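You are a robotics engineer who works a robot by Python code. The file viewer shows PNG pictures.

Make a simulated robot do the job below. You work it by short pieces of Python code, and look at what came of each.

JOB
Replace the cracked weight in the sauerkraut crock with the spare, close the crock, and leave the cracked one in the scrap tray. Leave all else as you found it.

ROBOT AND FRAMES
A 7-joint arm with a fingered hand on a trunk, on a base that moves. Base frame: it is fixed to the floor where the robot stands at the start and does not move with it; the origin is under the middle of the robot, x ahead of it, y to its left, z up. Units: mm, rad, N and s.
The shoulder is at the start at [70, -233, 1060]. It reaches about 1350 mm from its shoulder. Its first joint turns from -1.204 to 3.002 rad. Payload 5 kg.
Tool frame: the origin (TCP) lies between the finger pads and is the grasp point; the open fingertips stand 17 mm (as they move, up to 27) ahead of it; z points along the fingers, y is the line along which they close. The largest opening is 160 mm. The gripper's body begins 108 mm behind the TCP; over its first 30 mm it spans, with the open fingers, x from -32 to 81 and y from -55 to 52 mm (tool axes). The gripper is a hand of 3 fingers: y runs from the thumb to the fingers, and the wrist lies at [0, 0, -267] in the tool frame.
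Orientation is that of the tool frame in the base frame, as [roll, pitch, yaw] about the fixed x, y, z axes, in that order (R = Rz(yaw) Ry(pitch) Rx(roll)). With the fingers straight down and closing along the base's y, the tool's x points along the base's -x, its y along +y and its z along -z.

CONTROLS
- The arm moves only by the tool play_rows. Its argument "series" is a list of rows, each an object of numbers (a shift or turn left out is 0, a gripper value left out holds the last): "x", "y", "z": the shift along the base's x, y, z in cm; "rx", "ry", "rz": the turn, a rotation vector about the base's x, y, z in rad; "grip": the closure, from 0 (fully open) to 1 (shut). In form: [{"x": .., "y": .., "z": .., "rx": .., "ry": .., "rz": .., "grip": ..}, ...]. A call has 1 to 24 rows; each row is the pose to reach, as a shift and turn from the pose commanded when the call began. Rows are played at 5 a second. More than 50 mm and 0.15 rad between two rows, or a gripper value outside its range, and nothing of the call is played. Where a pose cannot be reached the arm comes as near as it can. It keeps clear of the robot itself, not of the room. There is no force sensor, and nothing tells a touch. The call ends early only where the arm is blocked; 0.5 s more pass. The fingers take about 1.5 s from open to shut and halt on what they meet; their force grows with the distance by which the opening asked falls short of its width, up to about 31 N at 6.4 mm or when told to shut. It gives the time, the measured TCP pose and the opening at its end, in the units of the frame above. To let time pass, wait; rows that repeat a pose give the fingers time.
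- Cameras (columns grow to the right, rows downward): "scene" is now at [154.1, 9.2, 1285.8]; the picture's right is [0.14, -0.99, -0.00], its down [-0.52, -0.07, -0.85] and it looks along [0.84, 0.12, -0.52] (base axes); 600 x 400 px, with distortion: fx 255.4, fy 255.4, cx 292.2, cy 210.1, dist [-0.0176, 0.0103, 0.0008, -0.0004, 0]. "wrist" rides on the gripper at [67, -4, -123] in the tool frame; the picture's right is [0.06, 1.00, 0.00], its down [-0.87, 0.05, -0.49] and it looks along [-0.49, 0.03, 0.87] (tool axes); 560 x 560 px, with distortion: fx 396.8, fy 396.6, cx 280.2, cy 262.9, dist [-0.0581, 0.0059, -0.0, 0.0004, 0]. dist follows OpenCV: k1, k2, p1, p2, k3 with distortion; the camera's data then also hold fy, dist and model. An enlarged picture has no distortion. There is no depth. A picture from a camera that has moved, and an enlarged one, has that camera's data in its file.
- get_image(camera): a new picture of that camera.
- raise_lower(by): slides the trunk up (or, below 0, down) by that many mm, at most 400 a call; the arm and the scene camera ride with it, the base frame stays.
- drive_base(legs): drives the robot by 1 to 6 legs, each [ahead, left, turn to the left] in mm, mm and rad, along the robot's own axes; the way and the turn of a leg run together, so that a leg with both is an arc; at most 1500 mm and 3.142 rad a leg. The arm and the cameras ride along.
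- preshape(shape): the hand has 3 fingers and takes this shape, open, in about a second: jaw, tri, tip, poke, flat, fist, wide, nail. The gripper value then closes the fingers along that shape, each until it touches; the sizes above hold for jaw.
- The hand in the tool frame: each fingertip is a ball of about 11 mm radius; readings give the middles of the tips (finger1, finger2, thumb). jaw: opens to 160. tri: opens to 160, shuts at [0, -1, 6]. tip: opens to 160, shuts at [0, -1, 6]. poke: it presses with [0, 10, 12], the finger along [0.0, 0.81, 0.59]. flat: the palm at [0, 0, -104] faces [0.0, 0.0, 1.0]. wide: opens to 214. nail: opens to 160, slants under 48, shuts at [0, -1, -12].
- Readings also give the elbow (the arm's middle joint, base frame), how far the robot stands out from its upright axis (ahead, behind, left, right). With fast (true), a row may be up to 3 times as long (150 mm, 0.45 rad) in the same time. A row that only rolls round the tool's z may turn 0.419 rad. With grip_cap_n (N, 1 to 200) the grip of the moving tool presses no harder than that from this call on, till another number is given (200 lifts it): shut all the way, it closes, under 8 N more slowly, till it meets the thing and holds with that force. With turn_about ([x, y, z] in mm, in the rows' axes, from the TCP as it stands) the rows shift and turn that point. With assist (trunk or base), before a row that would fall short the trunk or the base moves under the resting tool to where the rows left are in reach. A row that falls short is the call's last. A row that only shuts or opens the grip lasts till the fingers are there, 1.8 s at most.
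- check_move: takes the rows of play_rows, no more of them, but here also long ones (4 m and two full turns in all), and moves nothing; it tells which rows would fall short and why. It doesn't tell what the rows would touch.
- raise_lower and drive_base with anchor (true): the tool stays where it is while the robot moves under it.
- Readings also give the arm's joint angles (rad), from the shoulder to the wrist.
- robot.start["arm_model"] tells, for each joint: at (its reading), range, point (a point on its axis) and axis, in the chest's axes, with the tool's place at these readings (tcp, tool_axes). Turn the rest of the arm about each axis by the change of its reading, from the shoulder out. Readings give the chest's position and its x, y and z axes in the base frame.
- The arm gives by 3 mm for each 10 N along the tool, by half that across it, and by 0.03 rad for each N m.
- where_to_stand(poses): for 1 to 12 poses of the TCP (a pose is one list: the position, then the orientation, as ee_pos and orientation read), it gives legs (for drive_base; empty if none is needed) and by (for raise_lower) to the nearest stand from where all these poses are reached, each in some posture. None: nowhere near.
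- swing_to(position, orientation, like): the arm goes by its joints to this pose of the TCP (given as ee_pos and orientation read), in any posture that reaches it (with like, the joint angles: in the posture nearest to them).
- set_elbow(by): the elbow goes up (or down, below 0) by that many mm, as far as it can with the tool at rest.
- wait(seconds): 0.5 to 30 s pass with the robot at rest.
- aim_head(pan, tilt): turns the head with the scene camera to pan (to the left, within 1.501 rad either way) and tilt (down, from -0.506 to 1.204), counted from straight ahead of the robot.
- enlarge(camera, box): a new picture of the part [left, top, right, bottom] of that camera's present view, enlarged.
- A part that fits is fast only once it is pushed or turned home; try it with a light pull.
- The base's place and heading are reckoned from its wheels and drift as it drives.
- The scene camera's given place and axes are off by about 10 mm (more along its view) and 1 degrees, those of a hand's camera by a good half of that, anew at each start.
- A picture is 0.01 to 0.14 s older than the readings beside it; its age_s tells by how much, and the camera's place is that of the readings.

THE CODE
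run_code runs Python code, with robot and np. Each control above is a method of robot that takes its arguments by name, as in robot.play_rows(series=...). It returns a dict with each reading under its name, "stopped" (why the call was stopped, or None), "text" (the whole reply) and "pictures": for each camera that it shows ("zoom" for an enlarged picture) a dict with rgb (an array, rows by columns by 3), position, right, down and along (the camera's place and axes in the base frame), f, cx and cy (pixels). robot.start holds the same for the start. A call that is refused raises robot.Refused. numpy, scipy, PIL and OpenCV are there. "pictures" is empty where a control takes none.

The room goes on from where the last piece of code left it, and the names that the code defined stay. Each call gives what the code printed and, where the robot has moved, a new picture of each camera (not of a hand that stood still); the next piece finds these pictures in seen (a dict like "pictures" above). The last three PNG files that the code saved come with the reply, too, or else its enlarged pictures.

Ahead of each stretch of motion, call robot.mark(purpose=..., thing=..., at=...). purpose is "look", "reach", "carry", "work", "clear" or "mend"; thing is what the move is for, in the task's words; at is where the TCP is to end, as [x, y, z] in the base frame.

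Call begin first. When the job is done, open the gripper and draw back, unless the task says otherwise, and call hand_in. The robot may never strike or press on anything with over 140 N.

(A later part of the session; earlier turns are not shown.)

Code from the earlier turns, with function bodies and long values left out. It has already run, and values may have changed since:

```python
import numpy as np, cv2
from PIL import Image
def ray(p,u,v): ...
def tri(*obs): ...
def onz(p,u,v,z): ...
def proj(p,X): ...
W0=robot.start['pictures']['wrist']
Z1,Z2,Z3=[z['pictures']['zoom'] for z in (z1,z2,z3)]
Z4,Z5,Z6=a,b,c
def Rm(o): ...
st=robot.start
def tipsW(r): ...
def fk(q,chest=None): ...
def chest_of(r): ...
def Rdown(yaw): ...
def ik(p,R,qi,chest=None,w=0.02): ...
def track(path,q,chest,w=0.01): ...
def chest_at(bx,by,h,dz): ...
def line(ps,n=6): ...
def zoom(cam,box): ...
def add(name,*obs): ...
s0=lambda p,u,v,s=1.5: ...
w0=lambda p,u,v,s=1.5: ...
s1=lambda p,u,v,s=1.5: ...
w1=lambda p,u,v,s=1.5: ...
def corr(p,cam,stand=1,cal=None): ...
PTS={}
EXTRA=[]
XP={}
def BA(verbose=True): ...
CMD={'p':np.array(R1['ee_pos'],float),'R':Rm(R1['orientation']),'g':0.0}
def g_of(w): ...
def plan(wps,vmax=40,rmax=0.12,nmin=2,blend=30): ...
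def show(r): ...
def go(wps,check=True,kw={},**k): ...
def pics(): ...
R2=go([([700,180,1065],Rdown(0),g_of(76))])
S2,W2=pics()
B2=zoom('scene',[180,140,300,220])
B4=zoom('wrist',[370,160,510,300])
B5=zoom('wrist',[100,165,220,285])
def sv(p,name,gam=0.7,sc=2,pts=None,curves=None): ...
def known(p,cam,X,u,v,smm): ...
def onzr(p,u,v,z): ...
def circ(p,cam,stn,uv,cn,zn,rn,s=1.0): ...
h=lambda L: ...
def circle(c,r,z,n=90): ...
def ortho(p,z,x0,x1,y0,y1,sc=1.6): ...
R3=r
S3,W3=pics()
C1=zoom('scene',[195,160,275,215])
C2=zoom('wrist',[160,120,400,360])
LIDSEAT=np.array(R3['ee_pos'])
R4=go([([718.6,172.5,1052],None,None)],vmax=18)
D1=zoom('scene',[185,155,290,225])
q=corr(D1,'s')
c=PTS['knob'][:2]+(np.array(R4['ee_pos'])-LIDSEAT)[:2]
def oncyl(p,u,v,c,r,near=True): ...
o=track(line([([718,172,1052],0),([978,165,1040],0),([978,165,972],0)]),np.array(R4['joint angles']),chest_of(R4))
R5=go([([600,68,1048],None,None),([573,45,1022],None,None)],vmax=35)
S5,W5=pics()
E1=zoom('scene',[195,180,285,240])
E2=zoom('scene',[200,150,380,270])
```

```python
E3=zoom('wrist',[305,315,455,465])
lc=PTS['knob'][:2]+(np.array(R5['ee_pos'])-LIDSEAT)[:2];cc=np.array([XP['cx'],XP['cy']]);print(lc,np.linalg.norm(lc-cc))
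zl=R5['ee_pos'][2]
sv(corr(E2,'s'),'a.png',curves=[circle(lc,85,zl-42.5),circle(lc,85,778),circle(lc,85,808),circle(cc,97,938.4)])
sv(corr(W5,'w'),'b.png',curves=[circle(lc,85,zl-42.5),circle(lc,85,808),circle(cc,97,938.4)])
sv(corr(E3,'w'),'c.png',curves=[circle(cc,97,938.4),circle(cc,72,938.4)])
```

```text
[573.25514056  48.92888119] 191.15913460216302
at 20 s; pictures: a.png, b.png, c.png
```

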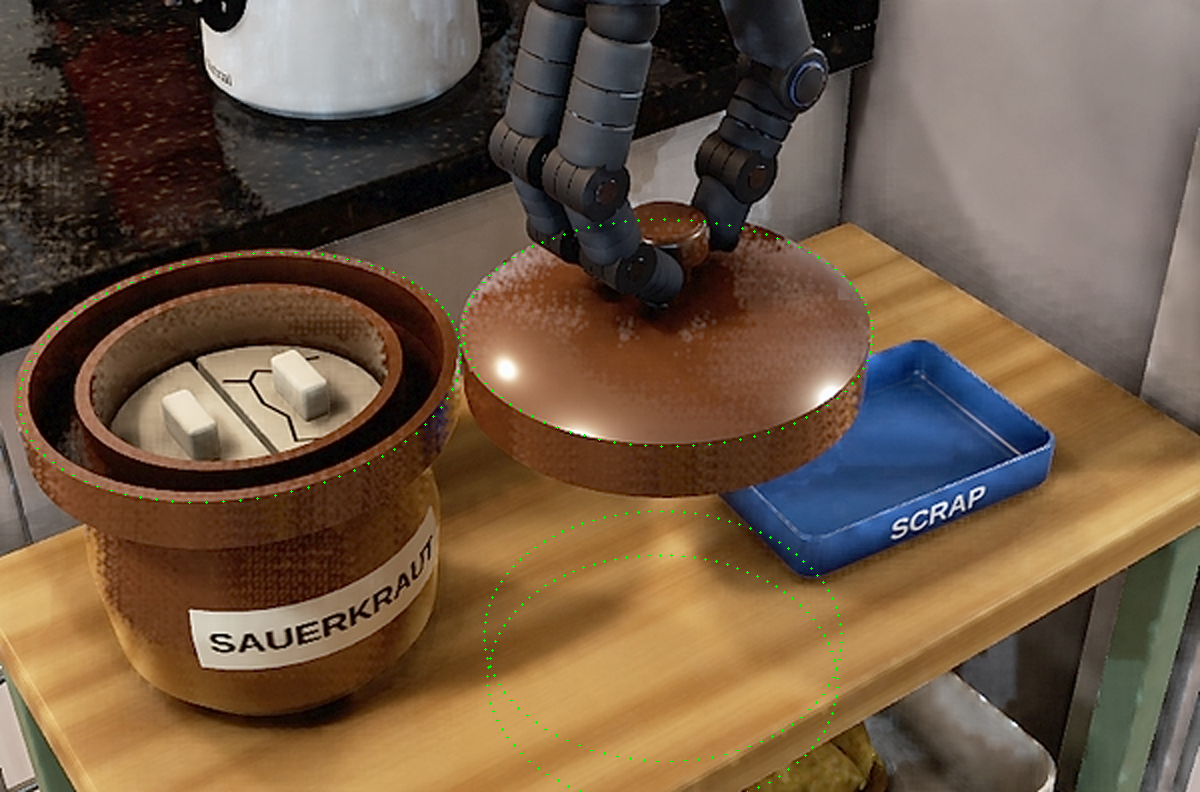

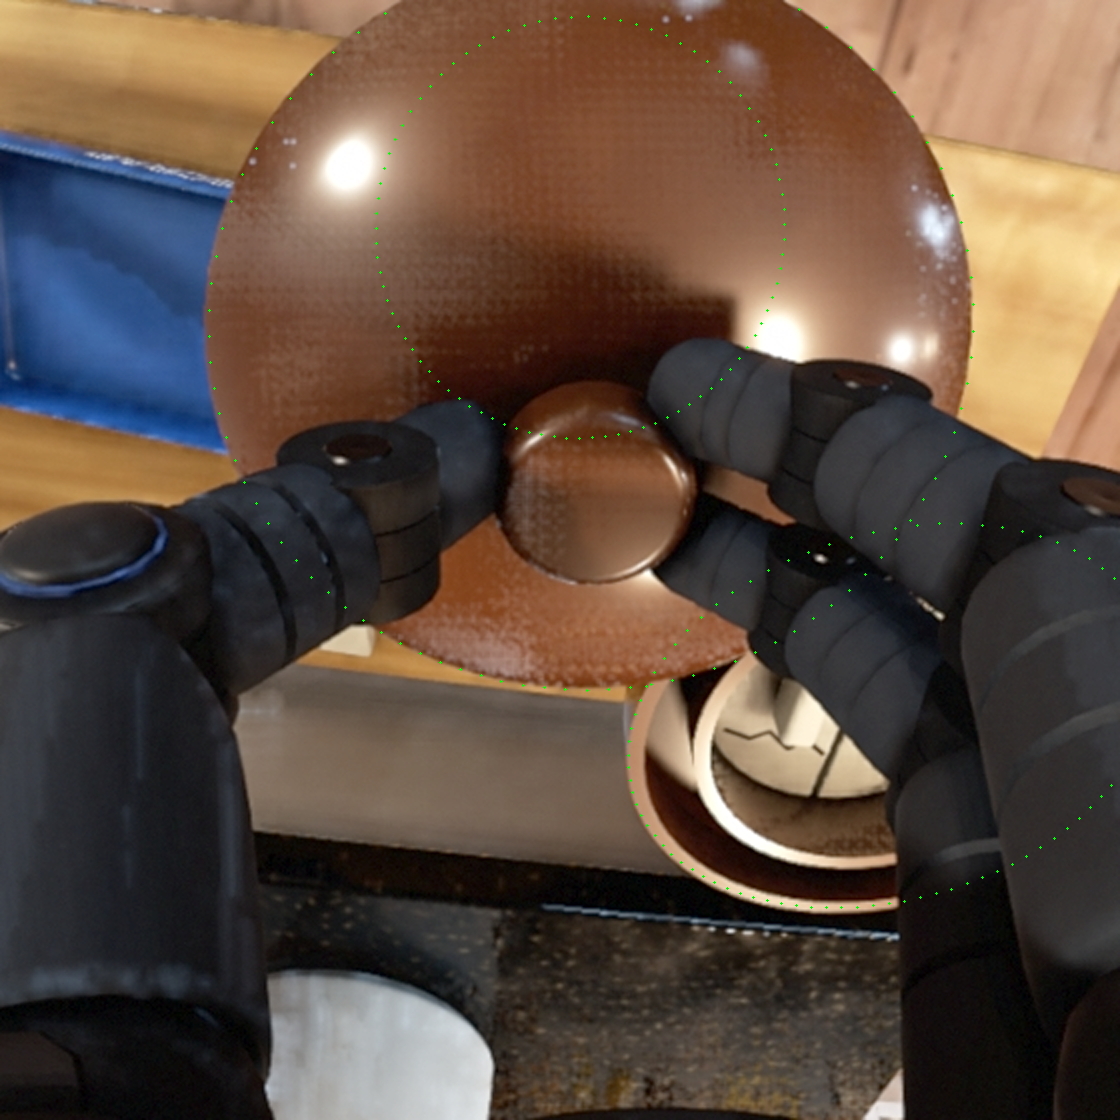

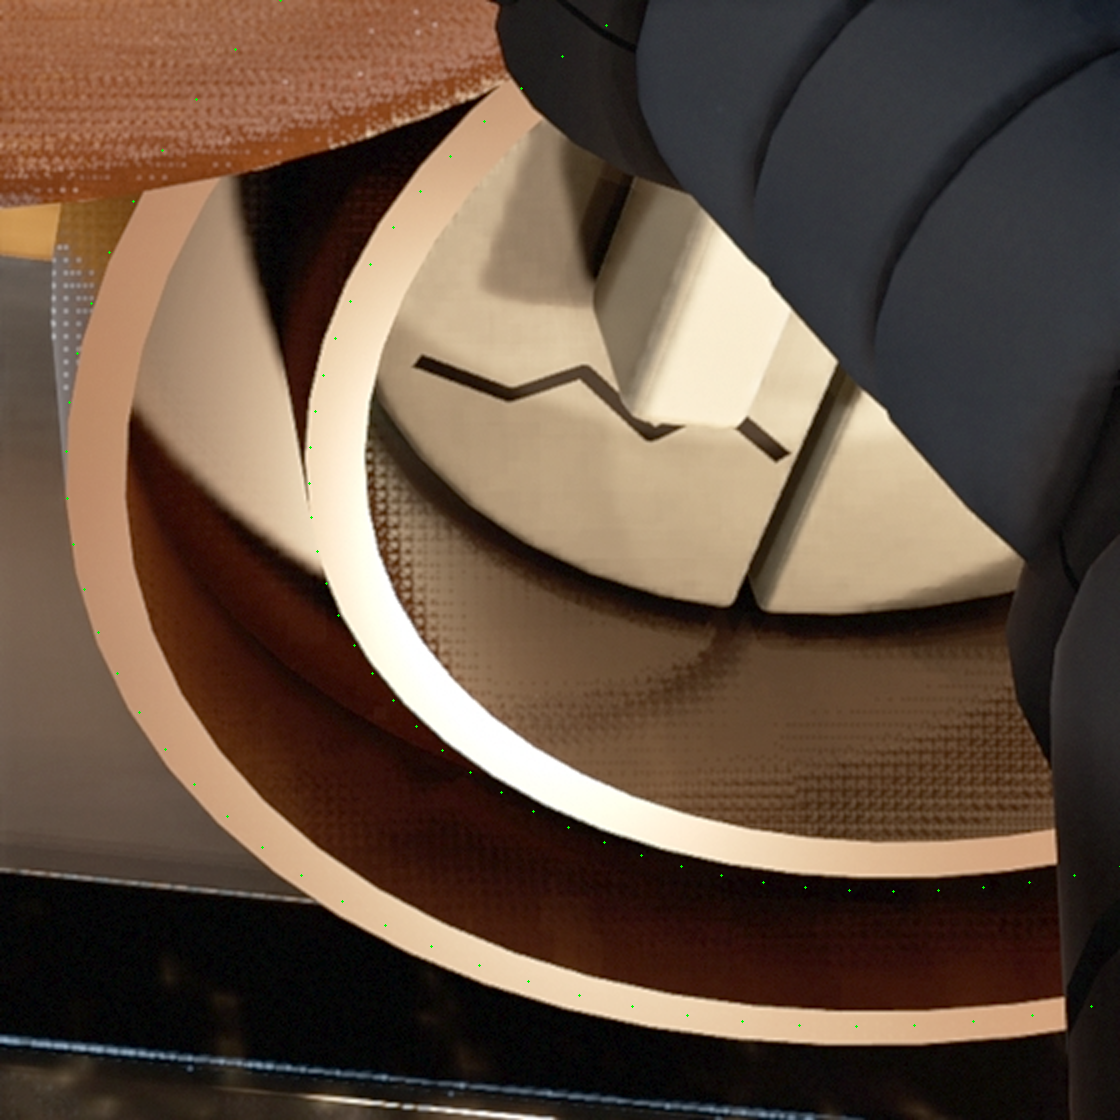

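```python
R6=go([([573,43.5,960],None,None),([574,44,842.5],None,None)],vmax=22)
S6,W6=pics()
F1=zoom('scene',[230,200,340,275])
```

```text
stopped None t 22.7 pos [574.1, 45.6, 846.2] ori [-3.141, 0.005, 3.138] w 25.3 
 tips [[15.0, 18.2, 6.3], [-15.9, 22.1, 6.8], [-0.5, -24.4, 4.2]] q [-0.565, 2.164, 0.332, 2.194, -1.033, 0.215, 0.949] elbow [271.8, -181.9, 1413.2] base [-1.6, 511.7, -0.003]
at 23 s; pictures: scene, wrist, 069_zoom.png
```

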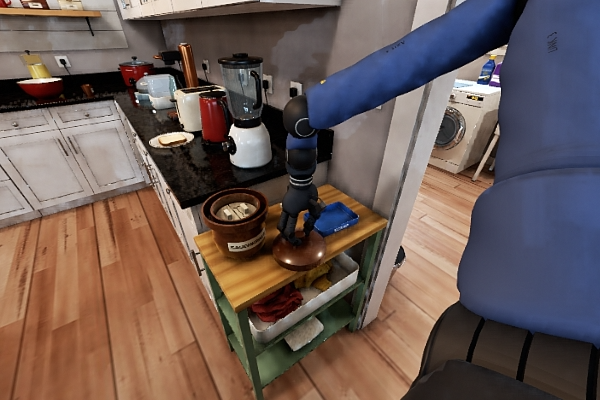

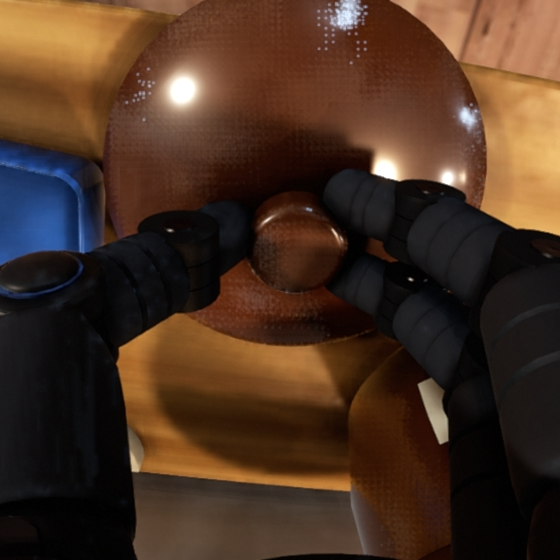

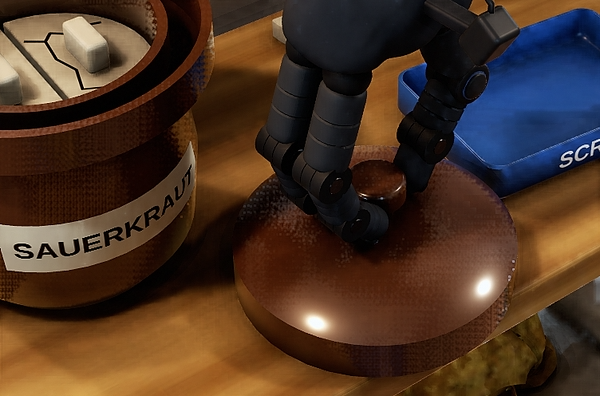

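```python
LIDPARK=np.array(R6['ee_pos']);LIDPARKCMD=CMD['p'].copy()
add('crk1',s1(E1,349,159),w1(E3,208,181))
add('crk2',s1(E1,252,184),w1(E3,393,229))
add('cwF',s1(E1,226,162),w1(E3,366,302))
add('owF',s1(E1,219,164),w1(E3,381,304))
circ(E3,'w',1,h([(66,470),(890,1045),(300,893)]),'c','zr','ro',0.7)
circ(E3,'w',1,h([(127,490),(890,1010)]),'c','zr','ri',0.7)
circ(E1,'s',1,[(44,195),(487,150),(225,304),(290,52)],'c','zr','ro',1)
XP.update(zi=940.,rio=72.,rii=66.)
circ(E3,'w',1,h([(306,460),(890,878),(470,768)]),'c','zi','rio',0.7)
circ(E3,'w',1,h([(365,470),(890,841)]),'c','zi','rii',0.7)
circ(E1,'s',1,[(105,192),(431,160),(240,272),(290,86)],'c','zi','rio',1)
circ(E1,'s',1,[(119,192),(418,160),(240,263),(290,93)],'c','zi','rii',1)
EXTRA.append(lambda c,P,X:np.array([P['crk1'][2]-P['crk2'][2],P['cwF'][2]-P['crk2'][2],P['owF'][2]-P['crk2'][2]])/1.0)
BA()
zw=PTS['crk2'][2]
ims=[]
for z in (zw,zw+19):
    row=[]
    for pp,cam in ((E1,'s'),(E3,'w')):
        im,f=ortho(corr(pp,cam),z,640,800,90,255,3.4);cv2.circle(im,f(XP['cx'],XP['cy']),int(XP['rii']*3.4),(255,0,0),1);row.append(im)
    ims.append(np.hstack(row))
Image.fromarray(np.vstack(ims)).save('a.png')
ims=[]
for z in (796,796+19):
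    row=[]
    for pp,cam,stn in ((Z5,'s',0),(Z3,'w',0)):
        im,f=ortho(corr(pp,cam,stn),z,710,850,-200,-35,3.4);row.append(im)
    ims.append(np.hstack(row))
Image.fromarray(np.vstack(ims)).save('b.png')
```

```text
cost 33.0 n 162
s [-1.3637  2.6097 11.3248 -0.0047  0.0081  0.0099] +- [3.7211 2.6164 2.1611 0.0027 0.0046 0.0026]
w [-1.8396  3.8414 -0.2237 -0.0121 -0.0096 -0.0079] +- [0.9717 0.9198 2.3178 0.002  0.0018 0.0015]
o [  0.7117 -10.7469   0.0014] +- [1.2177 3.0429 0.0039]
crk1 [743.9 120.9 905.5] +- [1.8 1.2 2.5] [[-0.0, 1.0], [-0.0, 0.0]]
crk2 [756.1 166.9 905.3] +- [1.8 1.2 2.5] [[-0.0, 1.0], [-0.0, 0.0]]
ctrT [882.4 284.8 909. ] +- [3.1 1.7 3.5] [[1.0, -0.0], [1.0, -1.0], [1.0, 2.0], [-0.0, 0.0]]
cwF [781.5 166.4 905.1] +- [1.9 1.3 2.5] [[1.0, -0.0], [0.0, 0.0]]
knob [717.6 174.4 988.7] +- [1.6 1.1 2.7] [[-5.0, 2.0], [1.0, 3.0], [-1.0, 1.0], [5.0, -0.0], [-10.0, -1.0]]
labSB [666.5 238.9 832.1] +- [3.  1.5 3.9] [[2.0, 0.0], [2.0, -1.0]]
labST [669.3 238.4 863.9] +- [2.7 1.4 3.5] [[-1.0, -0.0], [-1.0, 0.0]]
labTB [659.2 114.5 832.4] +- [3.  1.6 3.8] [[3.0, -4.0], [3.0, -3.0]]
labTT [660.7 116.8 863.8] +- [2.5 1.4 3.2] [[-0.0, 1.0], [-1.0, 1.0]]
owF [781.8 170.1 905.2] +- [1.9 1.3 2.5] [[1.0, 0.0], [0.0, 0.0]]
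spL [808.2 -53.3 795.9] +- [2.2 1.7 3. ] [[-3.0, -1.0], [-0.0, -0.0], [-1.0, 0.0], [-1.0, -0.0]]
spR [ 792.6 -179.4  796.5] +- [3.1 2.  3.3] [[-1.0, 0.0], [-1.0, -1.0], [-2.0, -1.0]]
tFR [ 813.9 -333.7  779.1] +- [4.6 3.2 4. ] [[0.0, 0.0], [1.0, -1.0]]
tNL [526.7 306.  779.3] +- [2.5 1.7 3.9] [[-1.0, 1.0], [1.0, 0.0], [-0.0, 1.0]]
tNR [ 479.5 -308.2  779.4] +- [2.8 2.7 3.9] [[-0.0, 3.0], [1.0, 0.0], [0.0, 2.0]]
cx 719.0 +- 1.3
cy 172.9 +- 1.0
ri 90.6 +- 0.3
rii 65.6 +- 0.4
rio 71.9 +- 0.4
ro 96.9 +- 0.3
zi 935.7 +- 2.3
zr 939.5 +- 2.3
at 23 s; pictures: a.png, b.png
```

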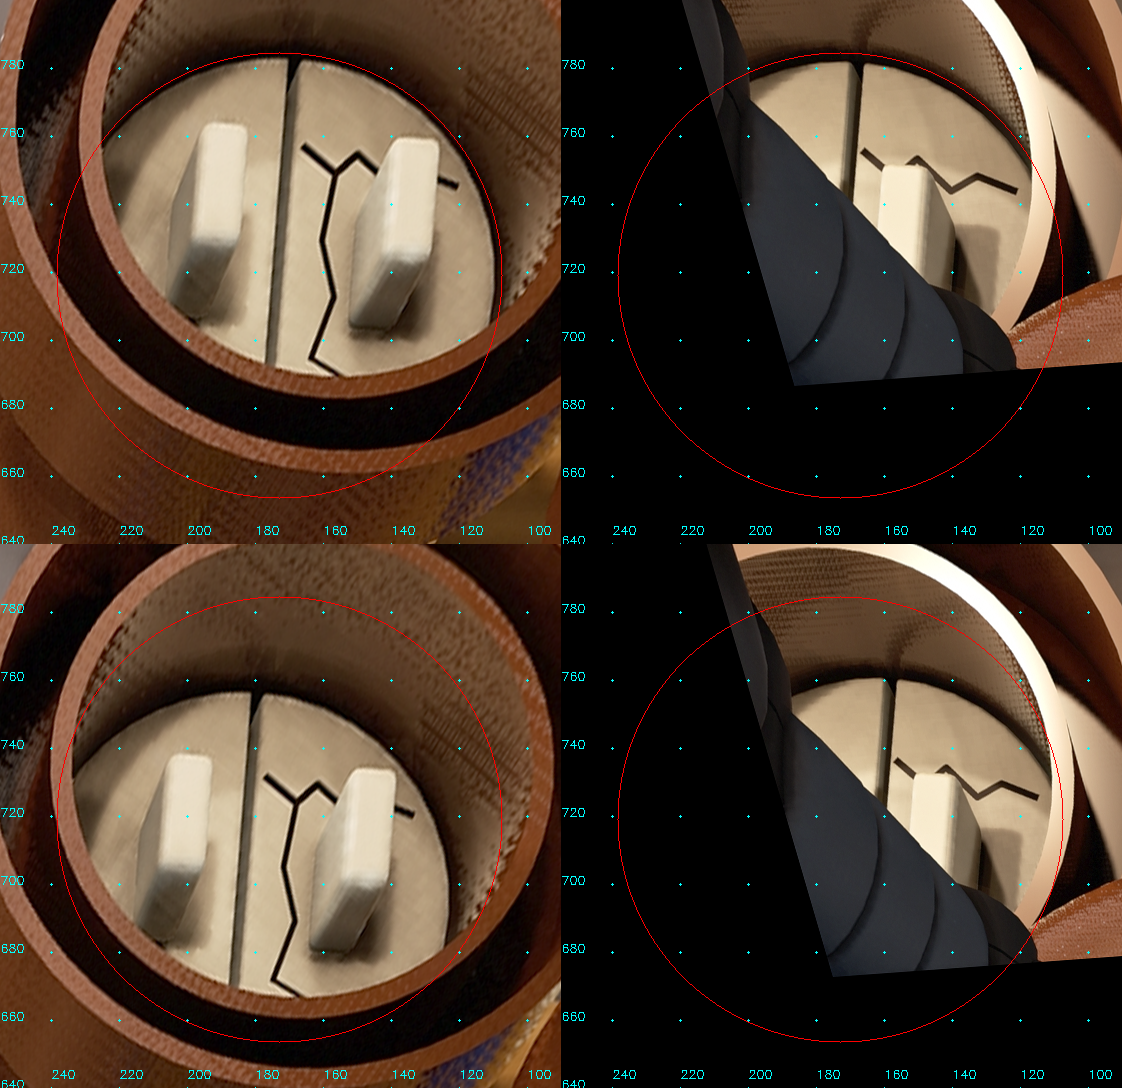

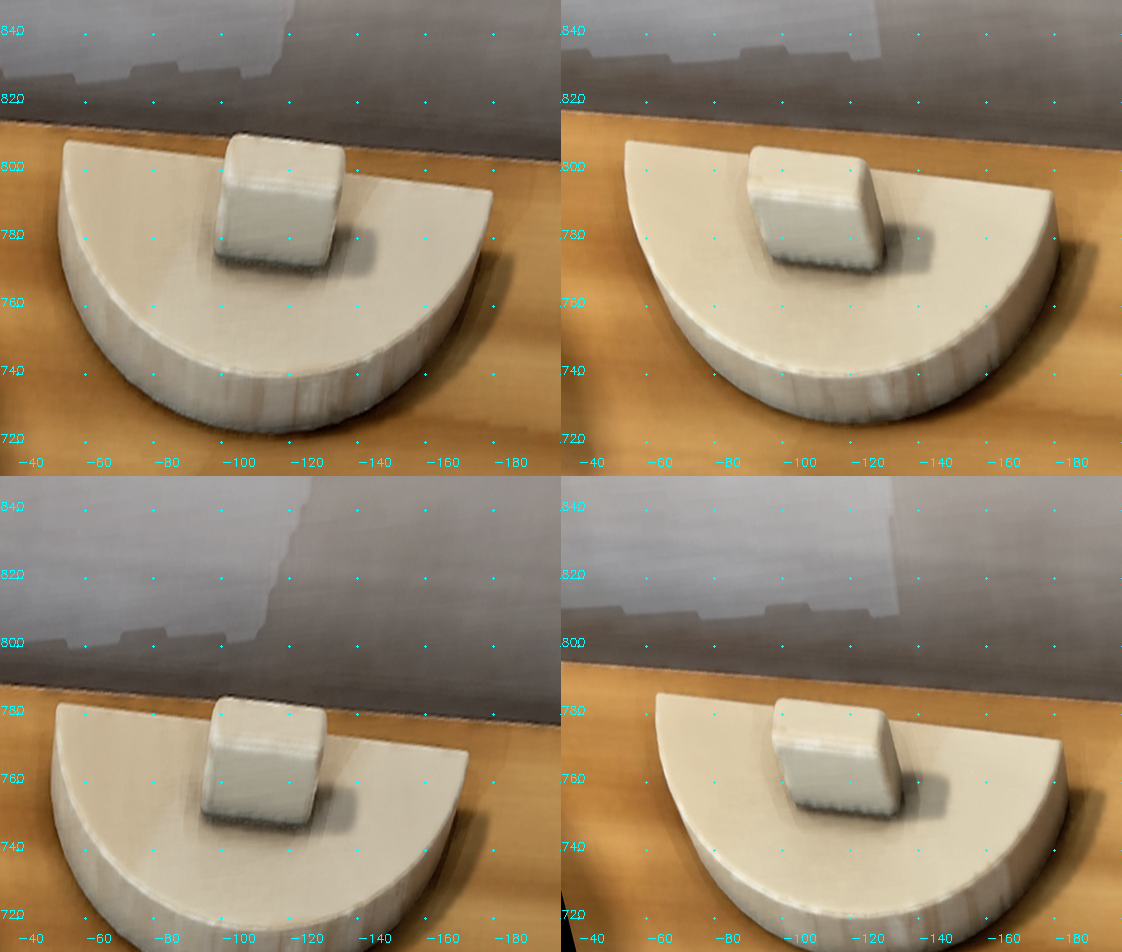

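```python
def totool(r,X): return ((np.array(X)-r['ee_pos'])@Rm(r['orientation'])).round(1)
for nm,a,b in [('f1 dist',(229,277),(430,189)),('f1 mid',(174,202),(549,249)),('th dist',(383,179),(177,223)),('th mid',(425,83),(40,272))]:
    X,e=tri((corr(C1,'s'),*a),(corr(W3,'w'),*b));print(nm,totool(R3,X),e)
print(R3['fingertips'])
for nm,a,b in [('f1 dist',(157,178),(512,199)),('th dist',(353,92),(113,223))]:
    X,e=tri((corr(B2,'s'),*a),(corr(W2,'w'),*b));print(nm,totool(R2,X),e)
print(R2['fingertips'])
def toolview(p,r,x,sc=5):
    ys=np.arange(80,-80,-1/sc);zs=np.arange(-90,30,1/sc);Y,Z=np.meshgrid(ys,zs)
    P=np.c_[np.full(Y.size,x),Y.ravel(),Z.ravel()]@Rm(r['orientation']).T+r['ee_pos']-p['position']
    a,b,c=P@p['right'],P@p['down'],P@p['along']
    u=(a/c*p['f']+p['cx']).reshape(Y.shape).astype(np.float32);v=(b/c*p['f']+p['cy']).reshape(Y.shape).astype(np.float32)
    im=cv2.remap(np.clip((p['rgb']/255.)**0.5*255,0,255).astype(np.uint8),u,v,cv2.INTER_CUBIC)
    for y in range(-80,81,10):
        for z in range(-90,31,10): cv2.circle(im,(int((80-y)*sc),int((z+90)*sc)),1,(0,255,255),-1)
    for t in r['fingertips']: cv2.circle(im,(int((80-t[1])*sc),int((t[2]+90)*sc)),11*sc,(255,0,0),1)
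    return im
Image.fromarray(np.vstack([toolview(corr(C1,'s'),R3,15),toolview(corr(B2,'s'),R2,15)])).save('a.png')
G1=zoom('scene',[265,195,335,250]);sv(G1,'b.png',0.5)
```

```text
f1 dist [ 25.9  41.4 -11.1] [0.2, 0.2]
f1 mid [ 26.5  56.2 -49.4] [0.2, 0.2]
th dist [ 12.6 -33.7 -18.5] [0.3, 0.3]
th mid [ 15.8 -55.1 -54.4] [0.5, 0.5]
[[15.1, 19.5, 6.1], [-15.9, 22.1, 6.8], [0.0, -26.3, 4.2]]
f1 dist [ 25.8  63.5 -14.1] [0.5, 0.5]
th dist [ 11.9 -55.  -19.4] [0.2, 0.2]
[[15.2, 46.1, 5.9], [-14.8, 47.0, 6.2], [0.0, -48.9, 4.5]]
at 23 s; pictures: a.png, b.png
```

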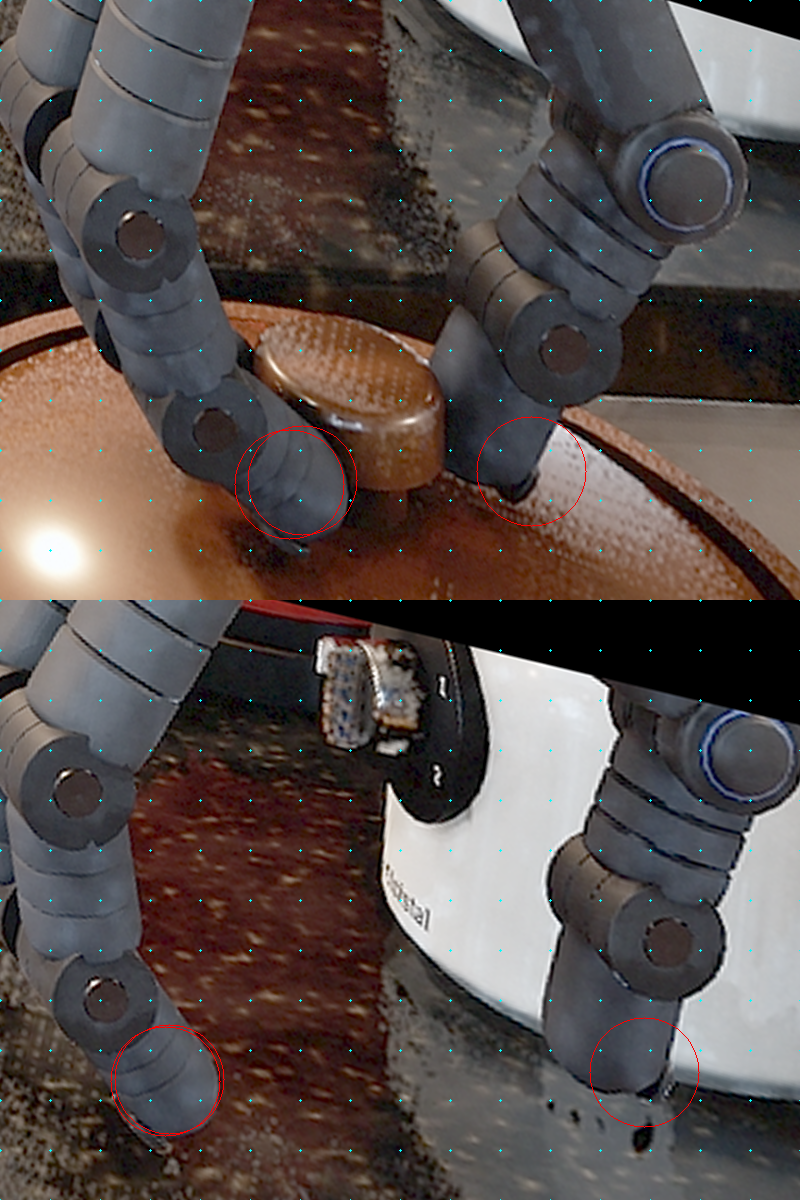

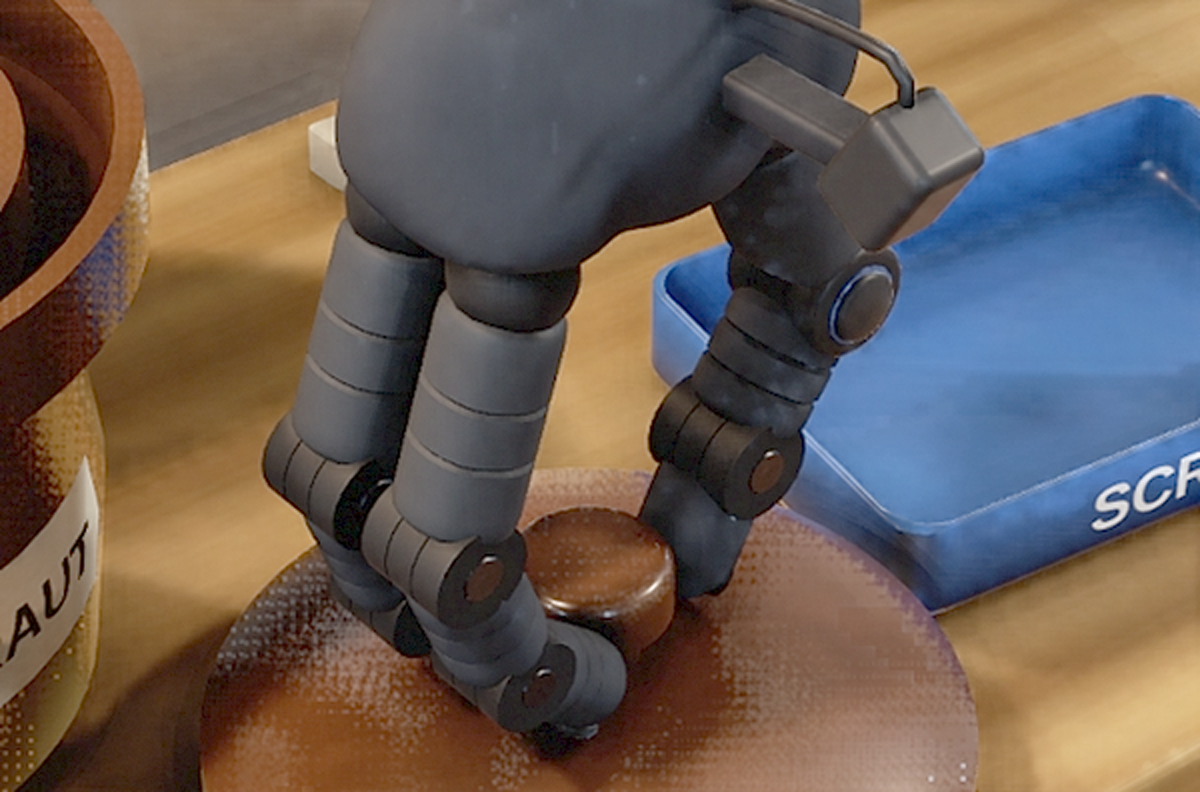

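```python
robot.mark(purpose='clear',thing='crock lid',at=[574,44,885])
r=robot.play_rows(series=[{'grip':g_of(58)}]);CMD['g']=g_of(58);show(r)
robot.mark(purpose='reach',thing='cracked weight',at=[717,147,925])
R7=go([([574,44,895],None,None),([598,62,980],None,g_of(50)),([690,128,1000],Rdown(-0.06),g_of(26)),([717.5,147,964],Rdown(-0.075),g_of(22))],vmax=35,blend=25)
S7,W7=pics()
H1=zoom('wrist',[130,20,490,380]);H2=zoom('scene',[200,175,275,225])
```

```text
stopped None t 24.2 pos [572.2, 45.5, 842.3] ori [-3.141, 0.0, 3.138] w 60.0 
 tips [[14.9, 41.1, 6.7], [-14.2, 41.0, 5.5], [0.0, -40.7, 4.7]] q [-0.572, 2.164, 0.332, 2.194, -1.03, 0.211, 0.949] elbow [275.5, -180.0, 1415.4] base [-1.6, 511.7, -0.003]
stopped None t 26.9 pos [717.5, 147.2, 965.2] ori [3.141, 0.0, 3.066] w 19.6 
 tips [[14.7, 17.7, 4.7], [-15.0, 18.0, 5.1], [0.5, -18.8, 3.6]] q [-0.703, 2.41, 0.644, 1.923, -1.112, 0.475, 1.084] elbow [370.1, -82.5, 1472.2] base [-1.6, 511.7, -0.003]
at 27 s; pictures: scene, wrist, 077_zoom.png, 078_zoom.png
```

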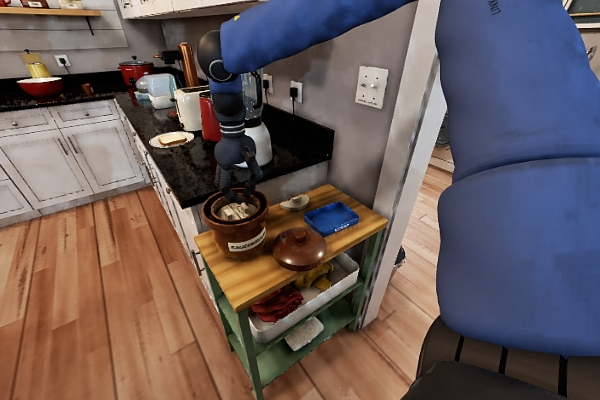

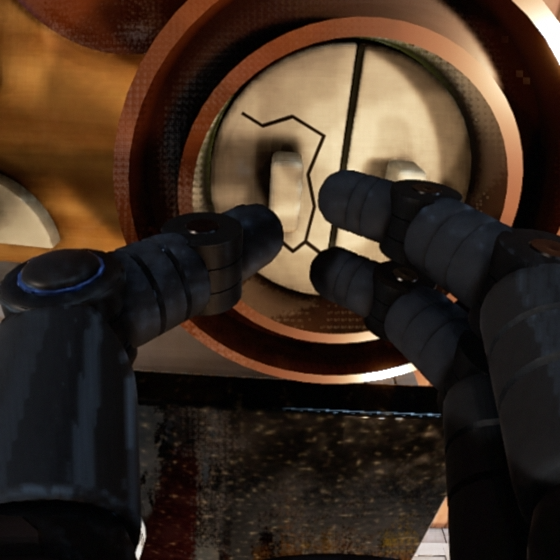

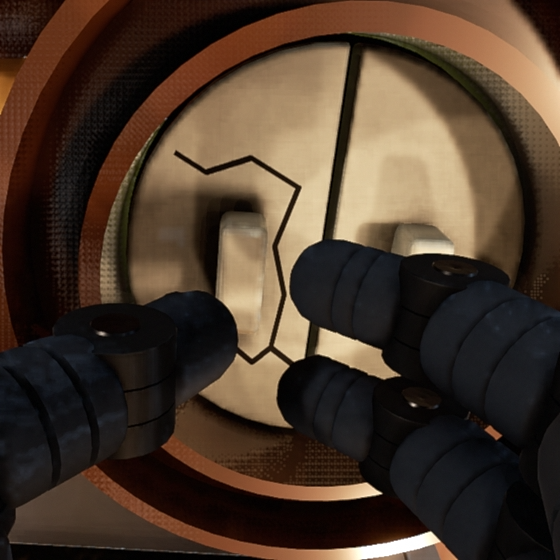

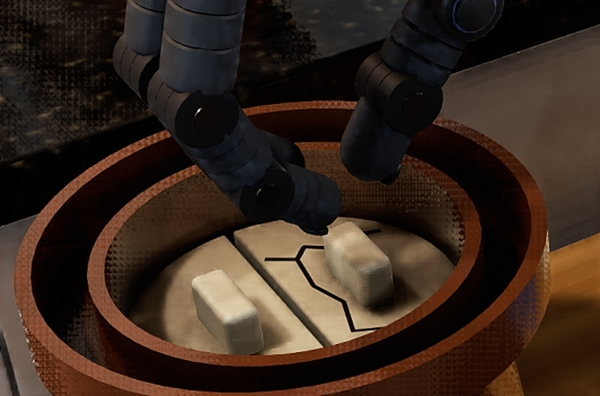

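```python
H3=zoom('wrist',[210,130,390,310])
add('crkA',w1(H1,273,347),s1(H2,298,259),s1(E1,281,183))
add('crkB',w1(H1,299,187),s1(H2,352,331),s1(E1,325,242))
add('crkC',w1(H1,284,296),s1(H2,312,286),s1(E1,293,204))
add('crkD',w1(H1,275,247),s1(H2,344,302),s1(E1,318,219))
add('crk2',s1(H2,264,259));add('crk1',s1(H2,381,231))
EXTRA.append(lambda c,P,X:np.array([P[k][2]-P['crk2'][2] for k in('crkA','crkB','crkC','crkD')])/0.7)
BA()
zw=PTS['crkA'][2]
ims=[]
for z in (zw,zw+19):
    row=[]
    for pp,cam in ((H2,'s'),(H1,'w')):
        im,f=ortho(corr(pp,cam),z,640,800,90,255,3.4);cv2.circle(im,f(XP['cx'],XP['cy']),int(XP['rii']*3.4),(255,0,0),1);row.append(im)
    ims.append(np.hstack(row))
Image.fromarray(np.vstack(ims)).save('a.png')
sv(corr(H3,'w'),'b.png',0.55,pts=tipsW(R7))
```

```text
cost 34.6 n 194
s [-1.2329  2.8495 11.4088 -0.0046  0.0075  0.0098] +- [3.6895 2.5943 2.1595 0.0027 0.0045 0.0026]
w [-1.9855  3.8974 -0.0106 -0.0121 -0.0088 -0.0082] +- [0.9522 0.9128 2.3106 0.0019 0.0016 0.0015]
o [  0.8972 -10.779    0.0013] +- [1.2089 3.0368 0.0039]
crk1 [743.8 121.  905.7] +- [1.7 1.1 2.5] [[0.0, 1.0], [0.0, 0.0], [-0.0, -0.0]]
crk2 [755.9 167.  905.7] +- [1.6 1.2 2.4] [[0.0, 0.0], [0.0, 1.0], [1.0, 1.0]]
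crkA [747.5 157.5 905.9] +- [1.5 1.1 2.5] [[-1.0, -0.0], [-2.0, 1.0], [-2.0, 1.0]]
crkB [693.6 164.5 905.8] +- [1.3 1.  2.5] [[0.0, 0.0], [0.0, 0.0], [1.0, 1.0]]
crkC [728.8 161.1 905.7] +- [1.5 1.  2.5] [[-0.0, 0.0], [1.0, -1.0], [-1.0, 1.0]]
crkD [712.  157.6 905.7] +- [1.4 1.  2.5] [[-0.0, -0.0], [-1.0, -0.0], [-0.0, -0.0]]
ctrT [882.8 285.1 908.7] +- [3.1 1.7 3.5] [[1.0, 0.0], [1.0, -1.0], [1.0, 2.0], [-0.0, 0.0]]
cwF [781.3 166.5 905.3] +- [1.9 1.3 2.5] [[2.0, -1.0], [1.0, 0.0]]
knob [717.8 174.5 988.4] +- [1.5 1.1 2.6] [[-4.0, 2.0], [0.0, 3.0], [-1.0, 1.0], [5.0, -0.0], [-9.0, -1.0]]
labSB [666.8 239.2 831.6] +- [2.9 1.5 3.9] [[2.0, 0.0], [2.0, -1.0]]
labST [669.6 238.6 863.5] +- [2.7 1.4 3.5] [[-1.0, -0.0], [-1.0, 0.0]]
labTB [659.5 114.7 832. ] +- [3.  1.6 3.7] [[3.0, -4.0], [3.0, -3.0]]
labTT [661.1 117.  863.4] +- [2.4 1.4 3.2] [[-0.0, 1.0], [-1.0, 1.0]]
owF [781.6 170.2 905.4] +- [1.8 1.3 2.5] [[1.0, -0.0], [1.0, 0.0]]
spL [808.5 -53.1 795.8] +- [2.2 1.6 3. ] [[-3.0, -1.0], [-0.0, -0.0], [-1.0, 0.0], [-1.0, -0.0]]
spR [ 792.9 -179.1  796.3] +- [3.1 2.  3.3] [[-1.0, 0.0], [-1.0, -1.0], [-2.0, -1.0]]
tFR [ 814.4 -333.4  778.8] +- [4.6 3.2 4. ] [[0.0, 0.0], [1.0, -1.0]]
tNL [526.9 306.2 779. ] +- [2.5 1.6 3.9] [[-1.0, 1.0], [1.0, 0.0], [-0.0, 1.0]]
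tNR [ 479.9 -308.2  779. ] +- [2.8 2.6 3.9] [[-0.0, 3.0], [1.0, 0.0], [0.0, 2.0]]
cx 719.2 +- 1.3
cy 173.0 +- 1.0
ri 90.6 +- 0.3
rii 65.6 +- 0.4
rio 72.0 +- 0.4
ro 97.0 +- 0.3
zi 935.4 +- 2.3
zr 939.2 +- 2.3
at 27 s; pictures: a.png, b.png
```

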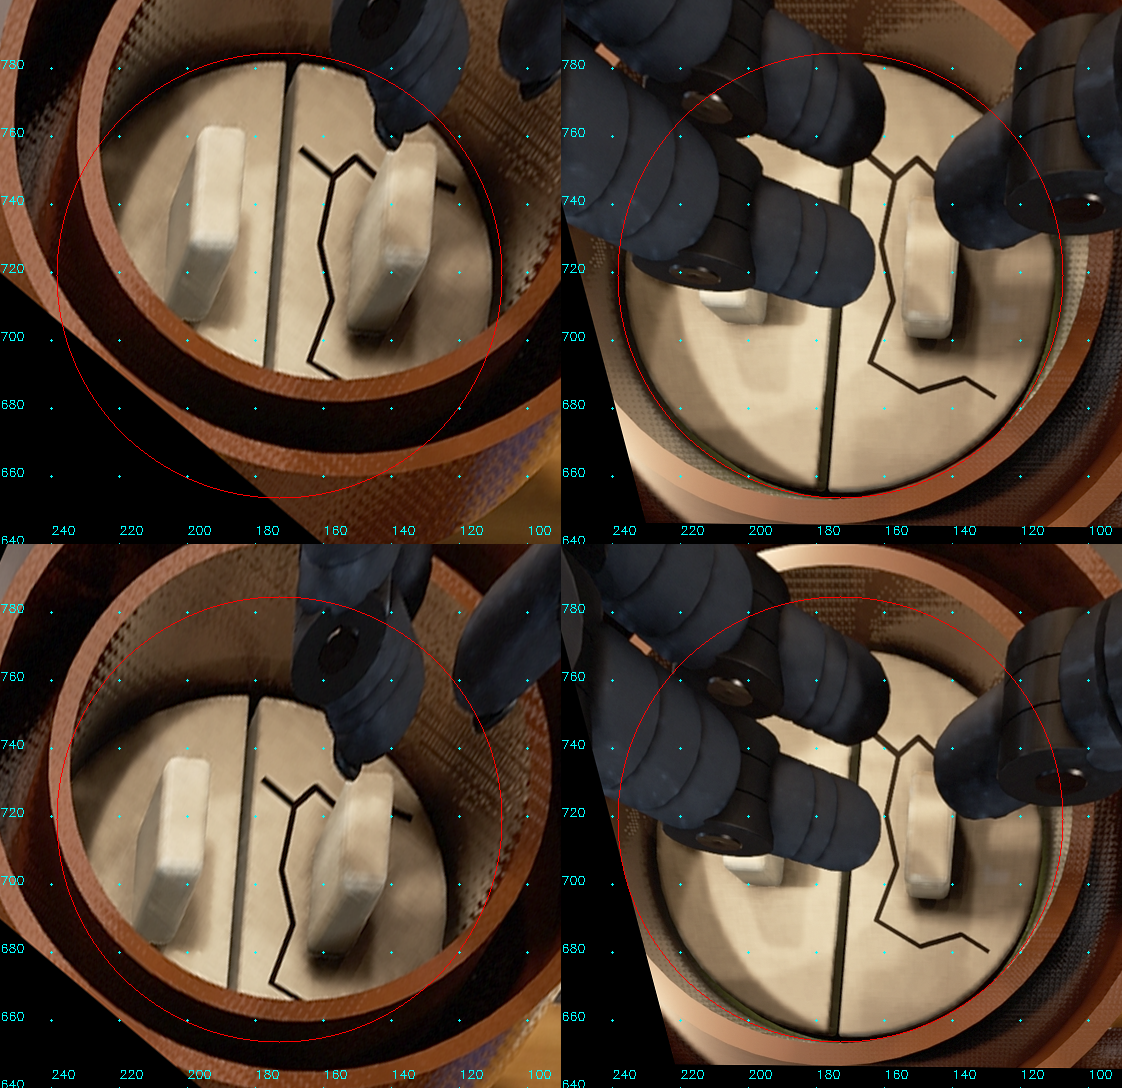

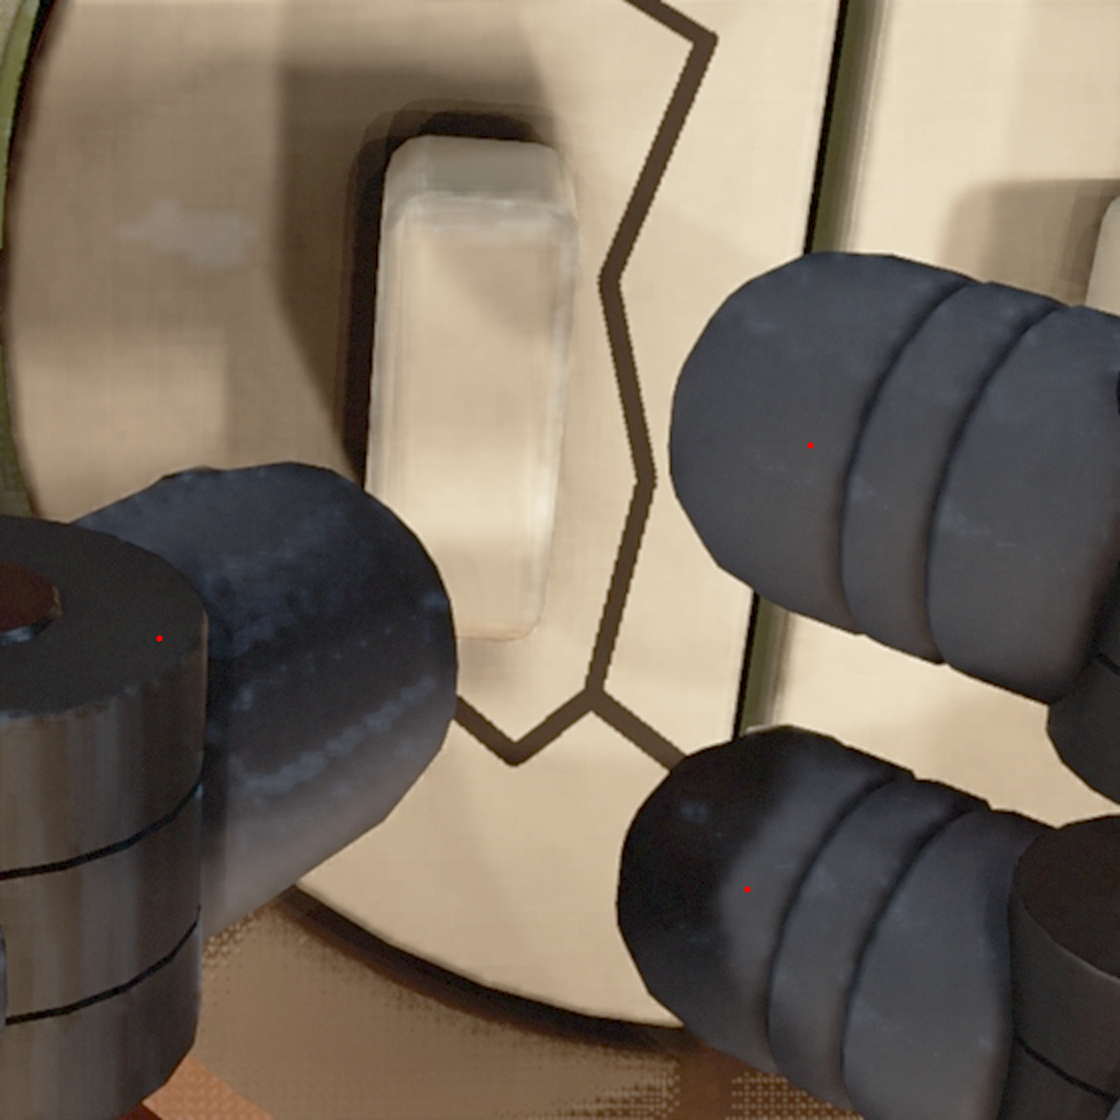

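```python
def vis_tool(p,r,u,v,zt):
    o,d=ray(corr(p,'w'),u,v);R=Rm(r['orientation']);o=(o-r['ee_pos'])@R;d=d@R
    return (o+d*(zt-o[2])/d[2]).round(1)
print('R2',vis_tool(B4,R2,232,178,6),vis_tool(B4,R2,157,463,6),vis_tool(B5,R2,283,287,4.5),R2['fingertips'])
print('R7',vis_tool(H3,R7,426,218,6),vis_tool(H3,R7,392,447,6),vis_tool(H3,R7,129,330,4.5),R7['fingertips'])
print('R3 f1',vis_tool(C2,R3,451,186,6),'knob',vis_tool(C2,R3,320,309,-6),R3['fingertips'])
print('R0',vis_tool(W0,st,539,210,6),vis_tool(W0,st,513,281,6),vis_tool(W0,st,50,219,4.5),st['fingertips'])
q=corr(H3,'w')
for z in (924,926):
  print('handle top',z,[onzr(q,u/2,v/2,z).round(1) for u,v in [(385,215),(580,225),(368,450),(560,470),(545,625),(490,642),(480,205)]])
print('handle base',[onzr(q,u/2,v/2,906).round(1) for u,v in [(480,137)]])
q=corr(H1,'w');print('split',onzr(q,350,45,905.7),onzr(q,325,238,905.7),onzr(q,361,45,905.7),onzr(q,335,238,905.7))
for nm,a,b in [('f1 dist',(266,196),(455,268)),('th dist',(416,104),(116,327))]:
    X,e=tri((corr(H2,'s'),*a),(corr(H1,'w'),*b));print(nm,totool(R7,X),e)
im=toolview(corr(H2,'s'),R7,0);im2=toolview(corr(H2,'s'),R7,15);Image.fromarray(np.vstack([im,im2])).save('a.png')
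rr=robot.get_image(camera='wrist');print(rr.get('fingertips'),rr.get('width'))
```

```text
R2 [15.3 46.5  6. ] [-15.1  46.9   6. ] [  0.1 -48.4   4.5] [[15.2, 46.1, 5.9], [-14.8, 47.0, 6.2], [0.0, -48.9, 4.5]]
R7 [14.9 20.2  6. ] [-15.8  20.6   6. ] [ -1.  -13.    4.5] [[14.7, 17.7, 4.7], [-15.0, 18.0, 5.1], [0.5, -18.8, 3.6]]
R3 f1 [14.5 22.6  6. ] knob [-1.6  3.8 -6. ] [[15.1, 19.5, 6.1], [-15.9, 22.1, 6.8], [0.0, -26.3, 4.2]]
R0 [16.7 88.6  6. ] [-13.6  89.9   6. ] [  1.3 -87.3   4.5] [[15.2, 90.5, 7.2], [-15.1, 89.4, 8.0], [-0.1, -92.4, 4.9]]
handle top 924 [array([701.4, 141. , 924. ]), array([702.2, 154.4, 924. ]), array([718.6, 139.4, 924. ]), array([720.2, 153.3, 924. ]), array([732.6, 152.4, 924. ]), array([734. , 148.3, 924. ]), array([700.7, 147.5, 924. ])]
handle top 926 [array([700.8, 141. , 926. ]), array([701.6, 154.3, 926. ]), array([717.8, 139.5, 926. ]), array([719.4, 153.3, 926. ]), array([731.7, 152.3, 926. ]), array([733. , 148.2, 926. ]), array([700.2, 147.5, 926. ])]
handle base [array([700.6, 147.6, 906. ])]
split [656.20524179 176.51099935 905.7       ] [709.28216335 173.35548762 905.7       ] [656.23304606 179.48541219 905.7       ] [709.30230724 176.50561823 905.7       ]
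f1 dist [ 26.5  40.2 -12.1] [0.1, 0.1]
th dist [ 12.3 -26.5 -18.9] [0.3, 0.3]
None None
at 27 s; pictures: a.png
```

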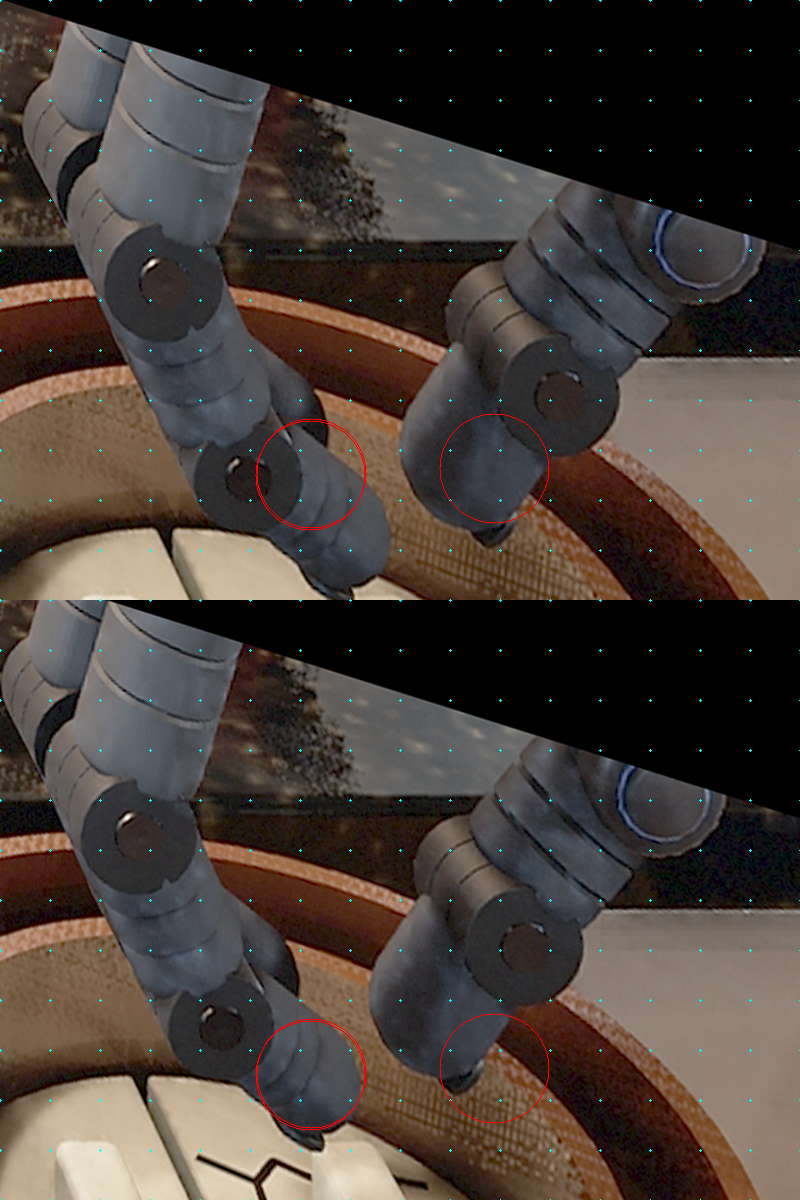

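```python
c=robot.check_move(series=[{'z':0}]);print(c['text'])
rr=robot.get_image(camera='wrist');print(rr['text'])
H4=zoom('scene',[215,178,265,211]);sv(H4,'a.png',0.45)
H5=zoom('wrist',[170,150,410,390]);sv(corr(H5,'w'),'b.png',0.45,pts=tipsW(R7))
sv(corr(C2,'w'),'c.png',0.45,pts=tipsW(R3))
```

```text
every row is in reach
fingertips at the last pose, as now bent (base frame): [[702.0, 167.0, 960.0], [732.0, 164.0, 960.0], [714.0, 130.0, 962.0]]
taken
at 27 s; pictures: scene, wrist, a.png, b.png, c.png
```

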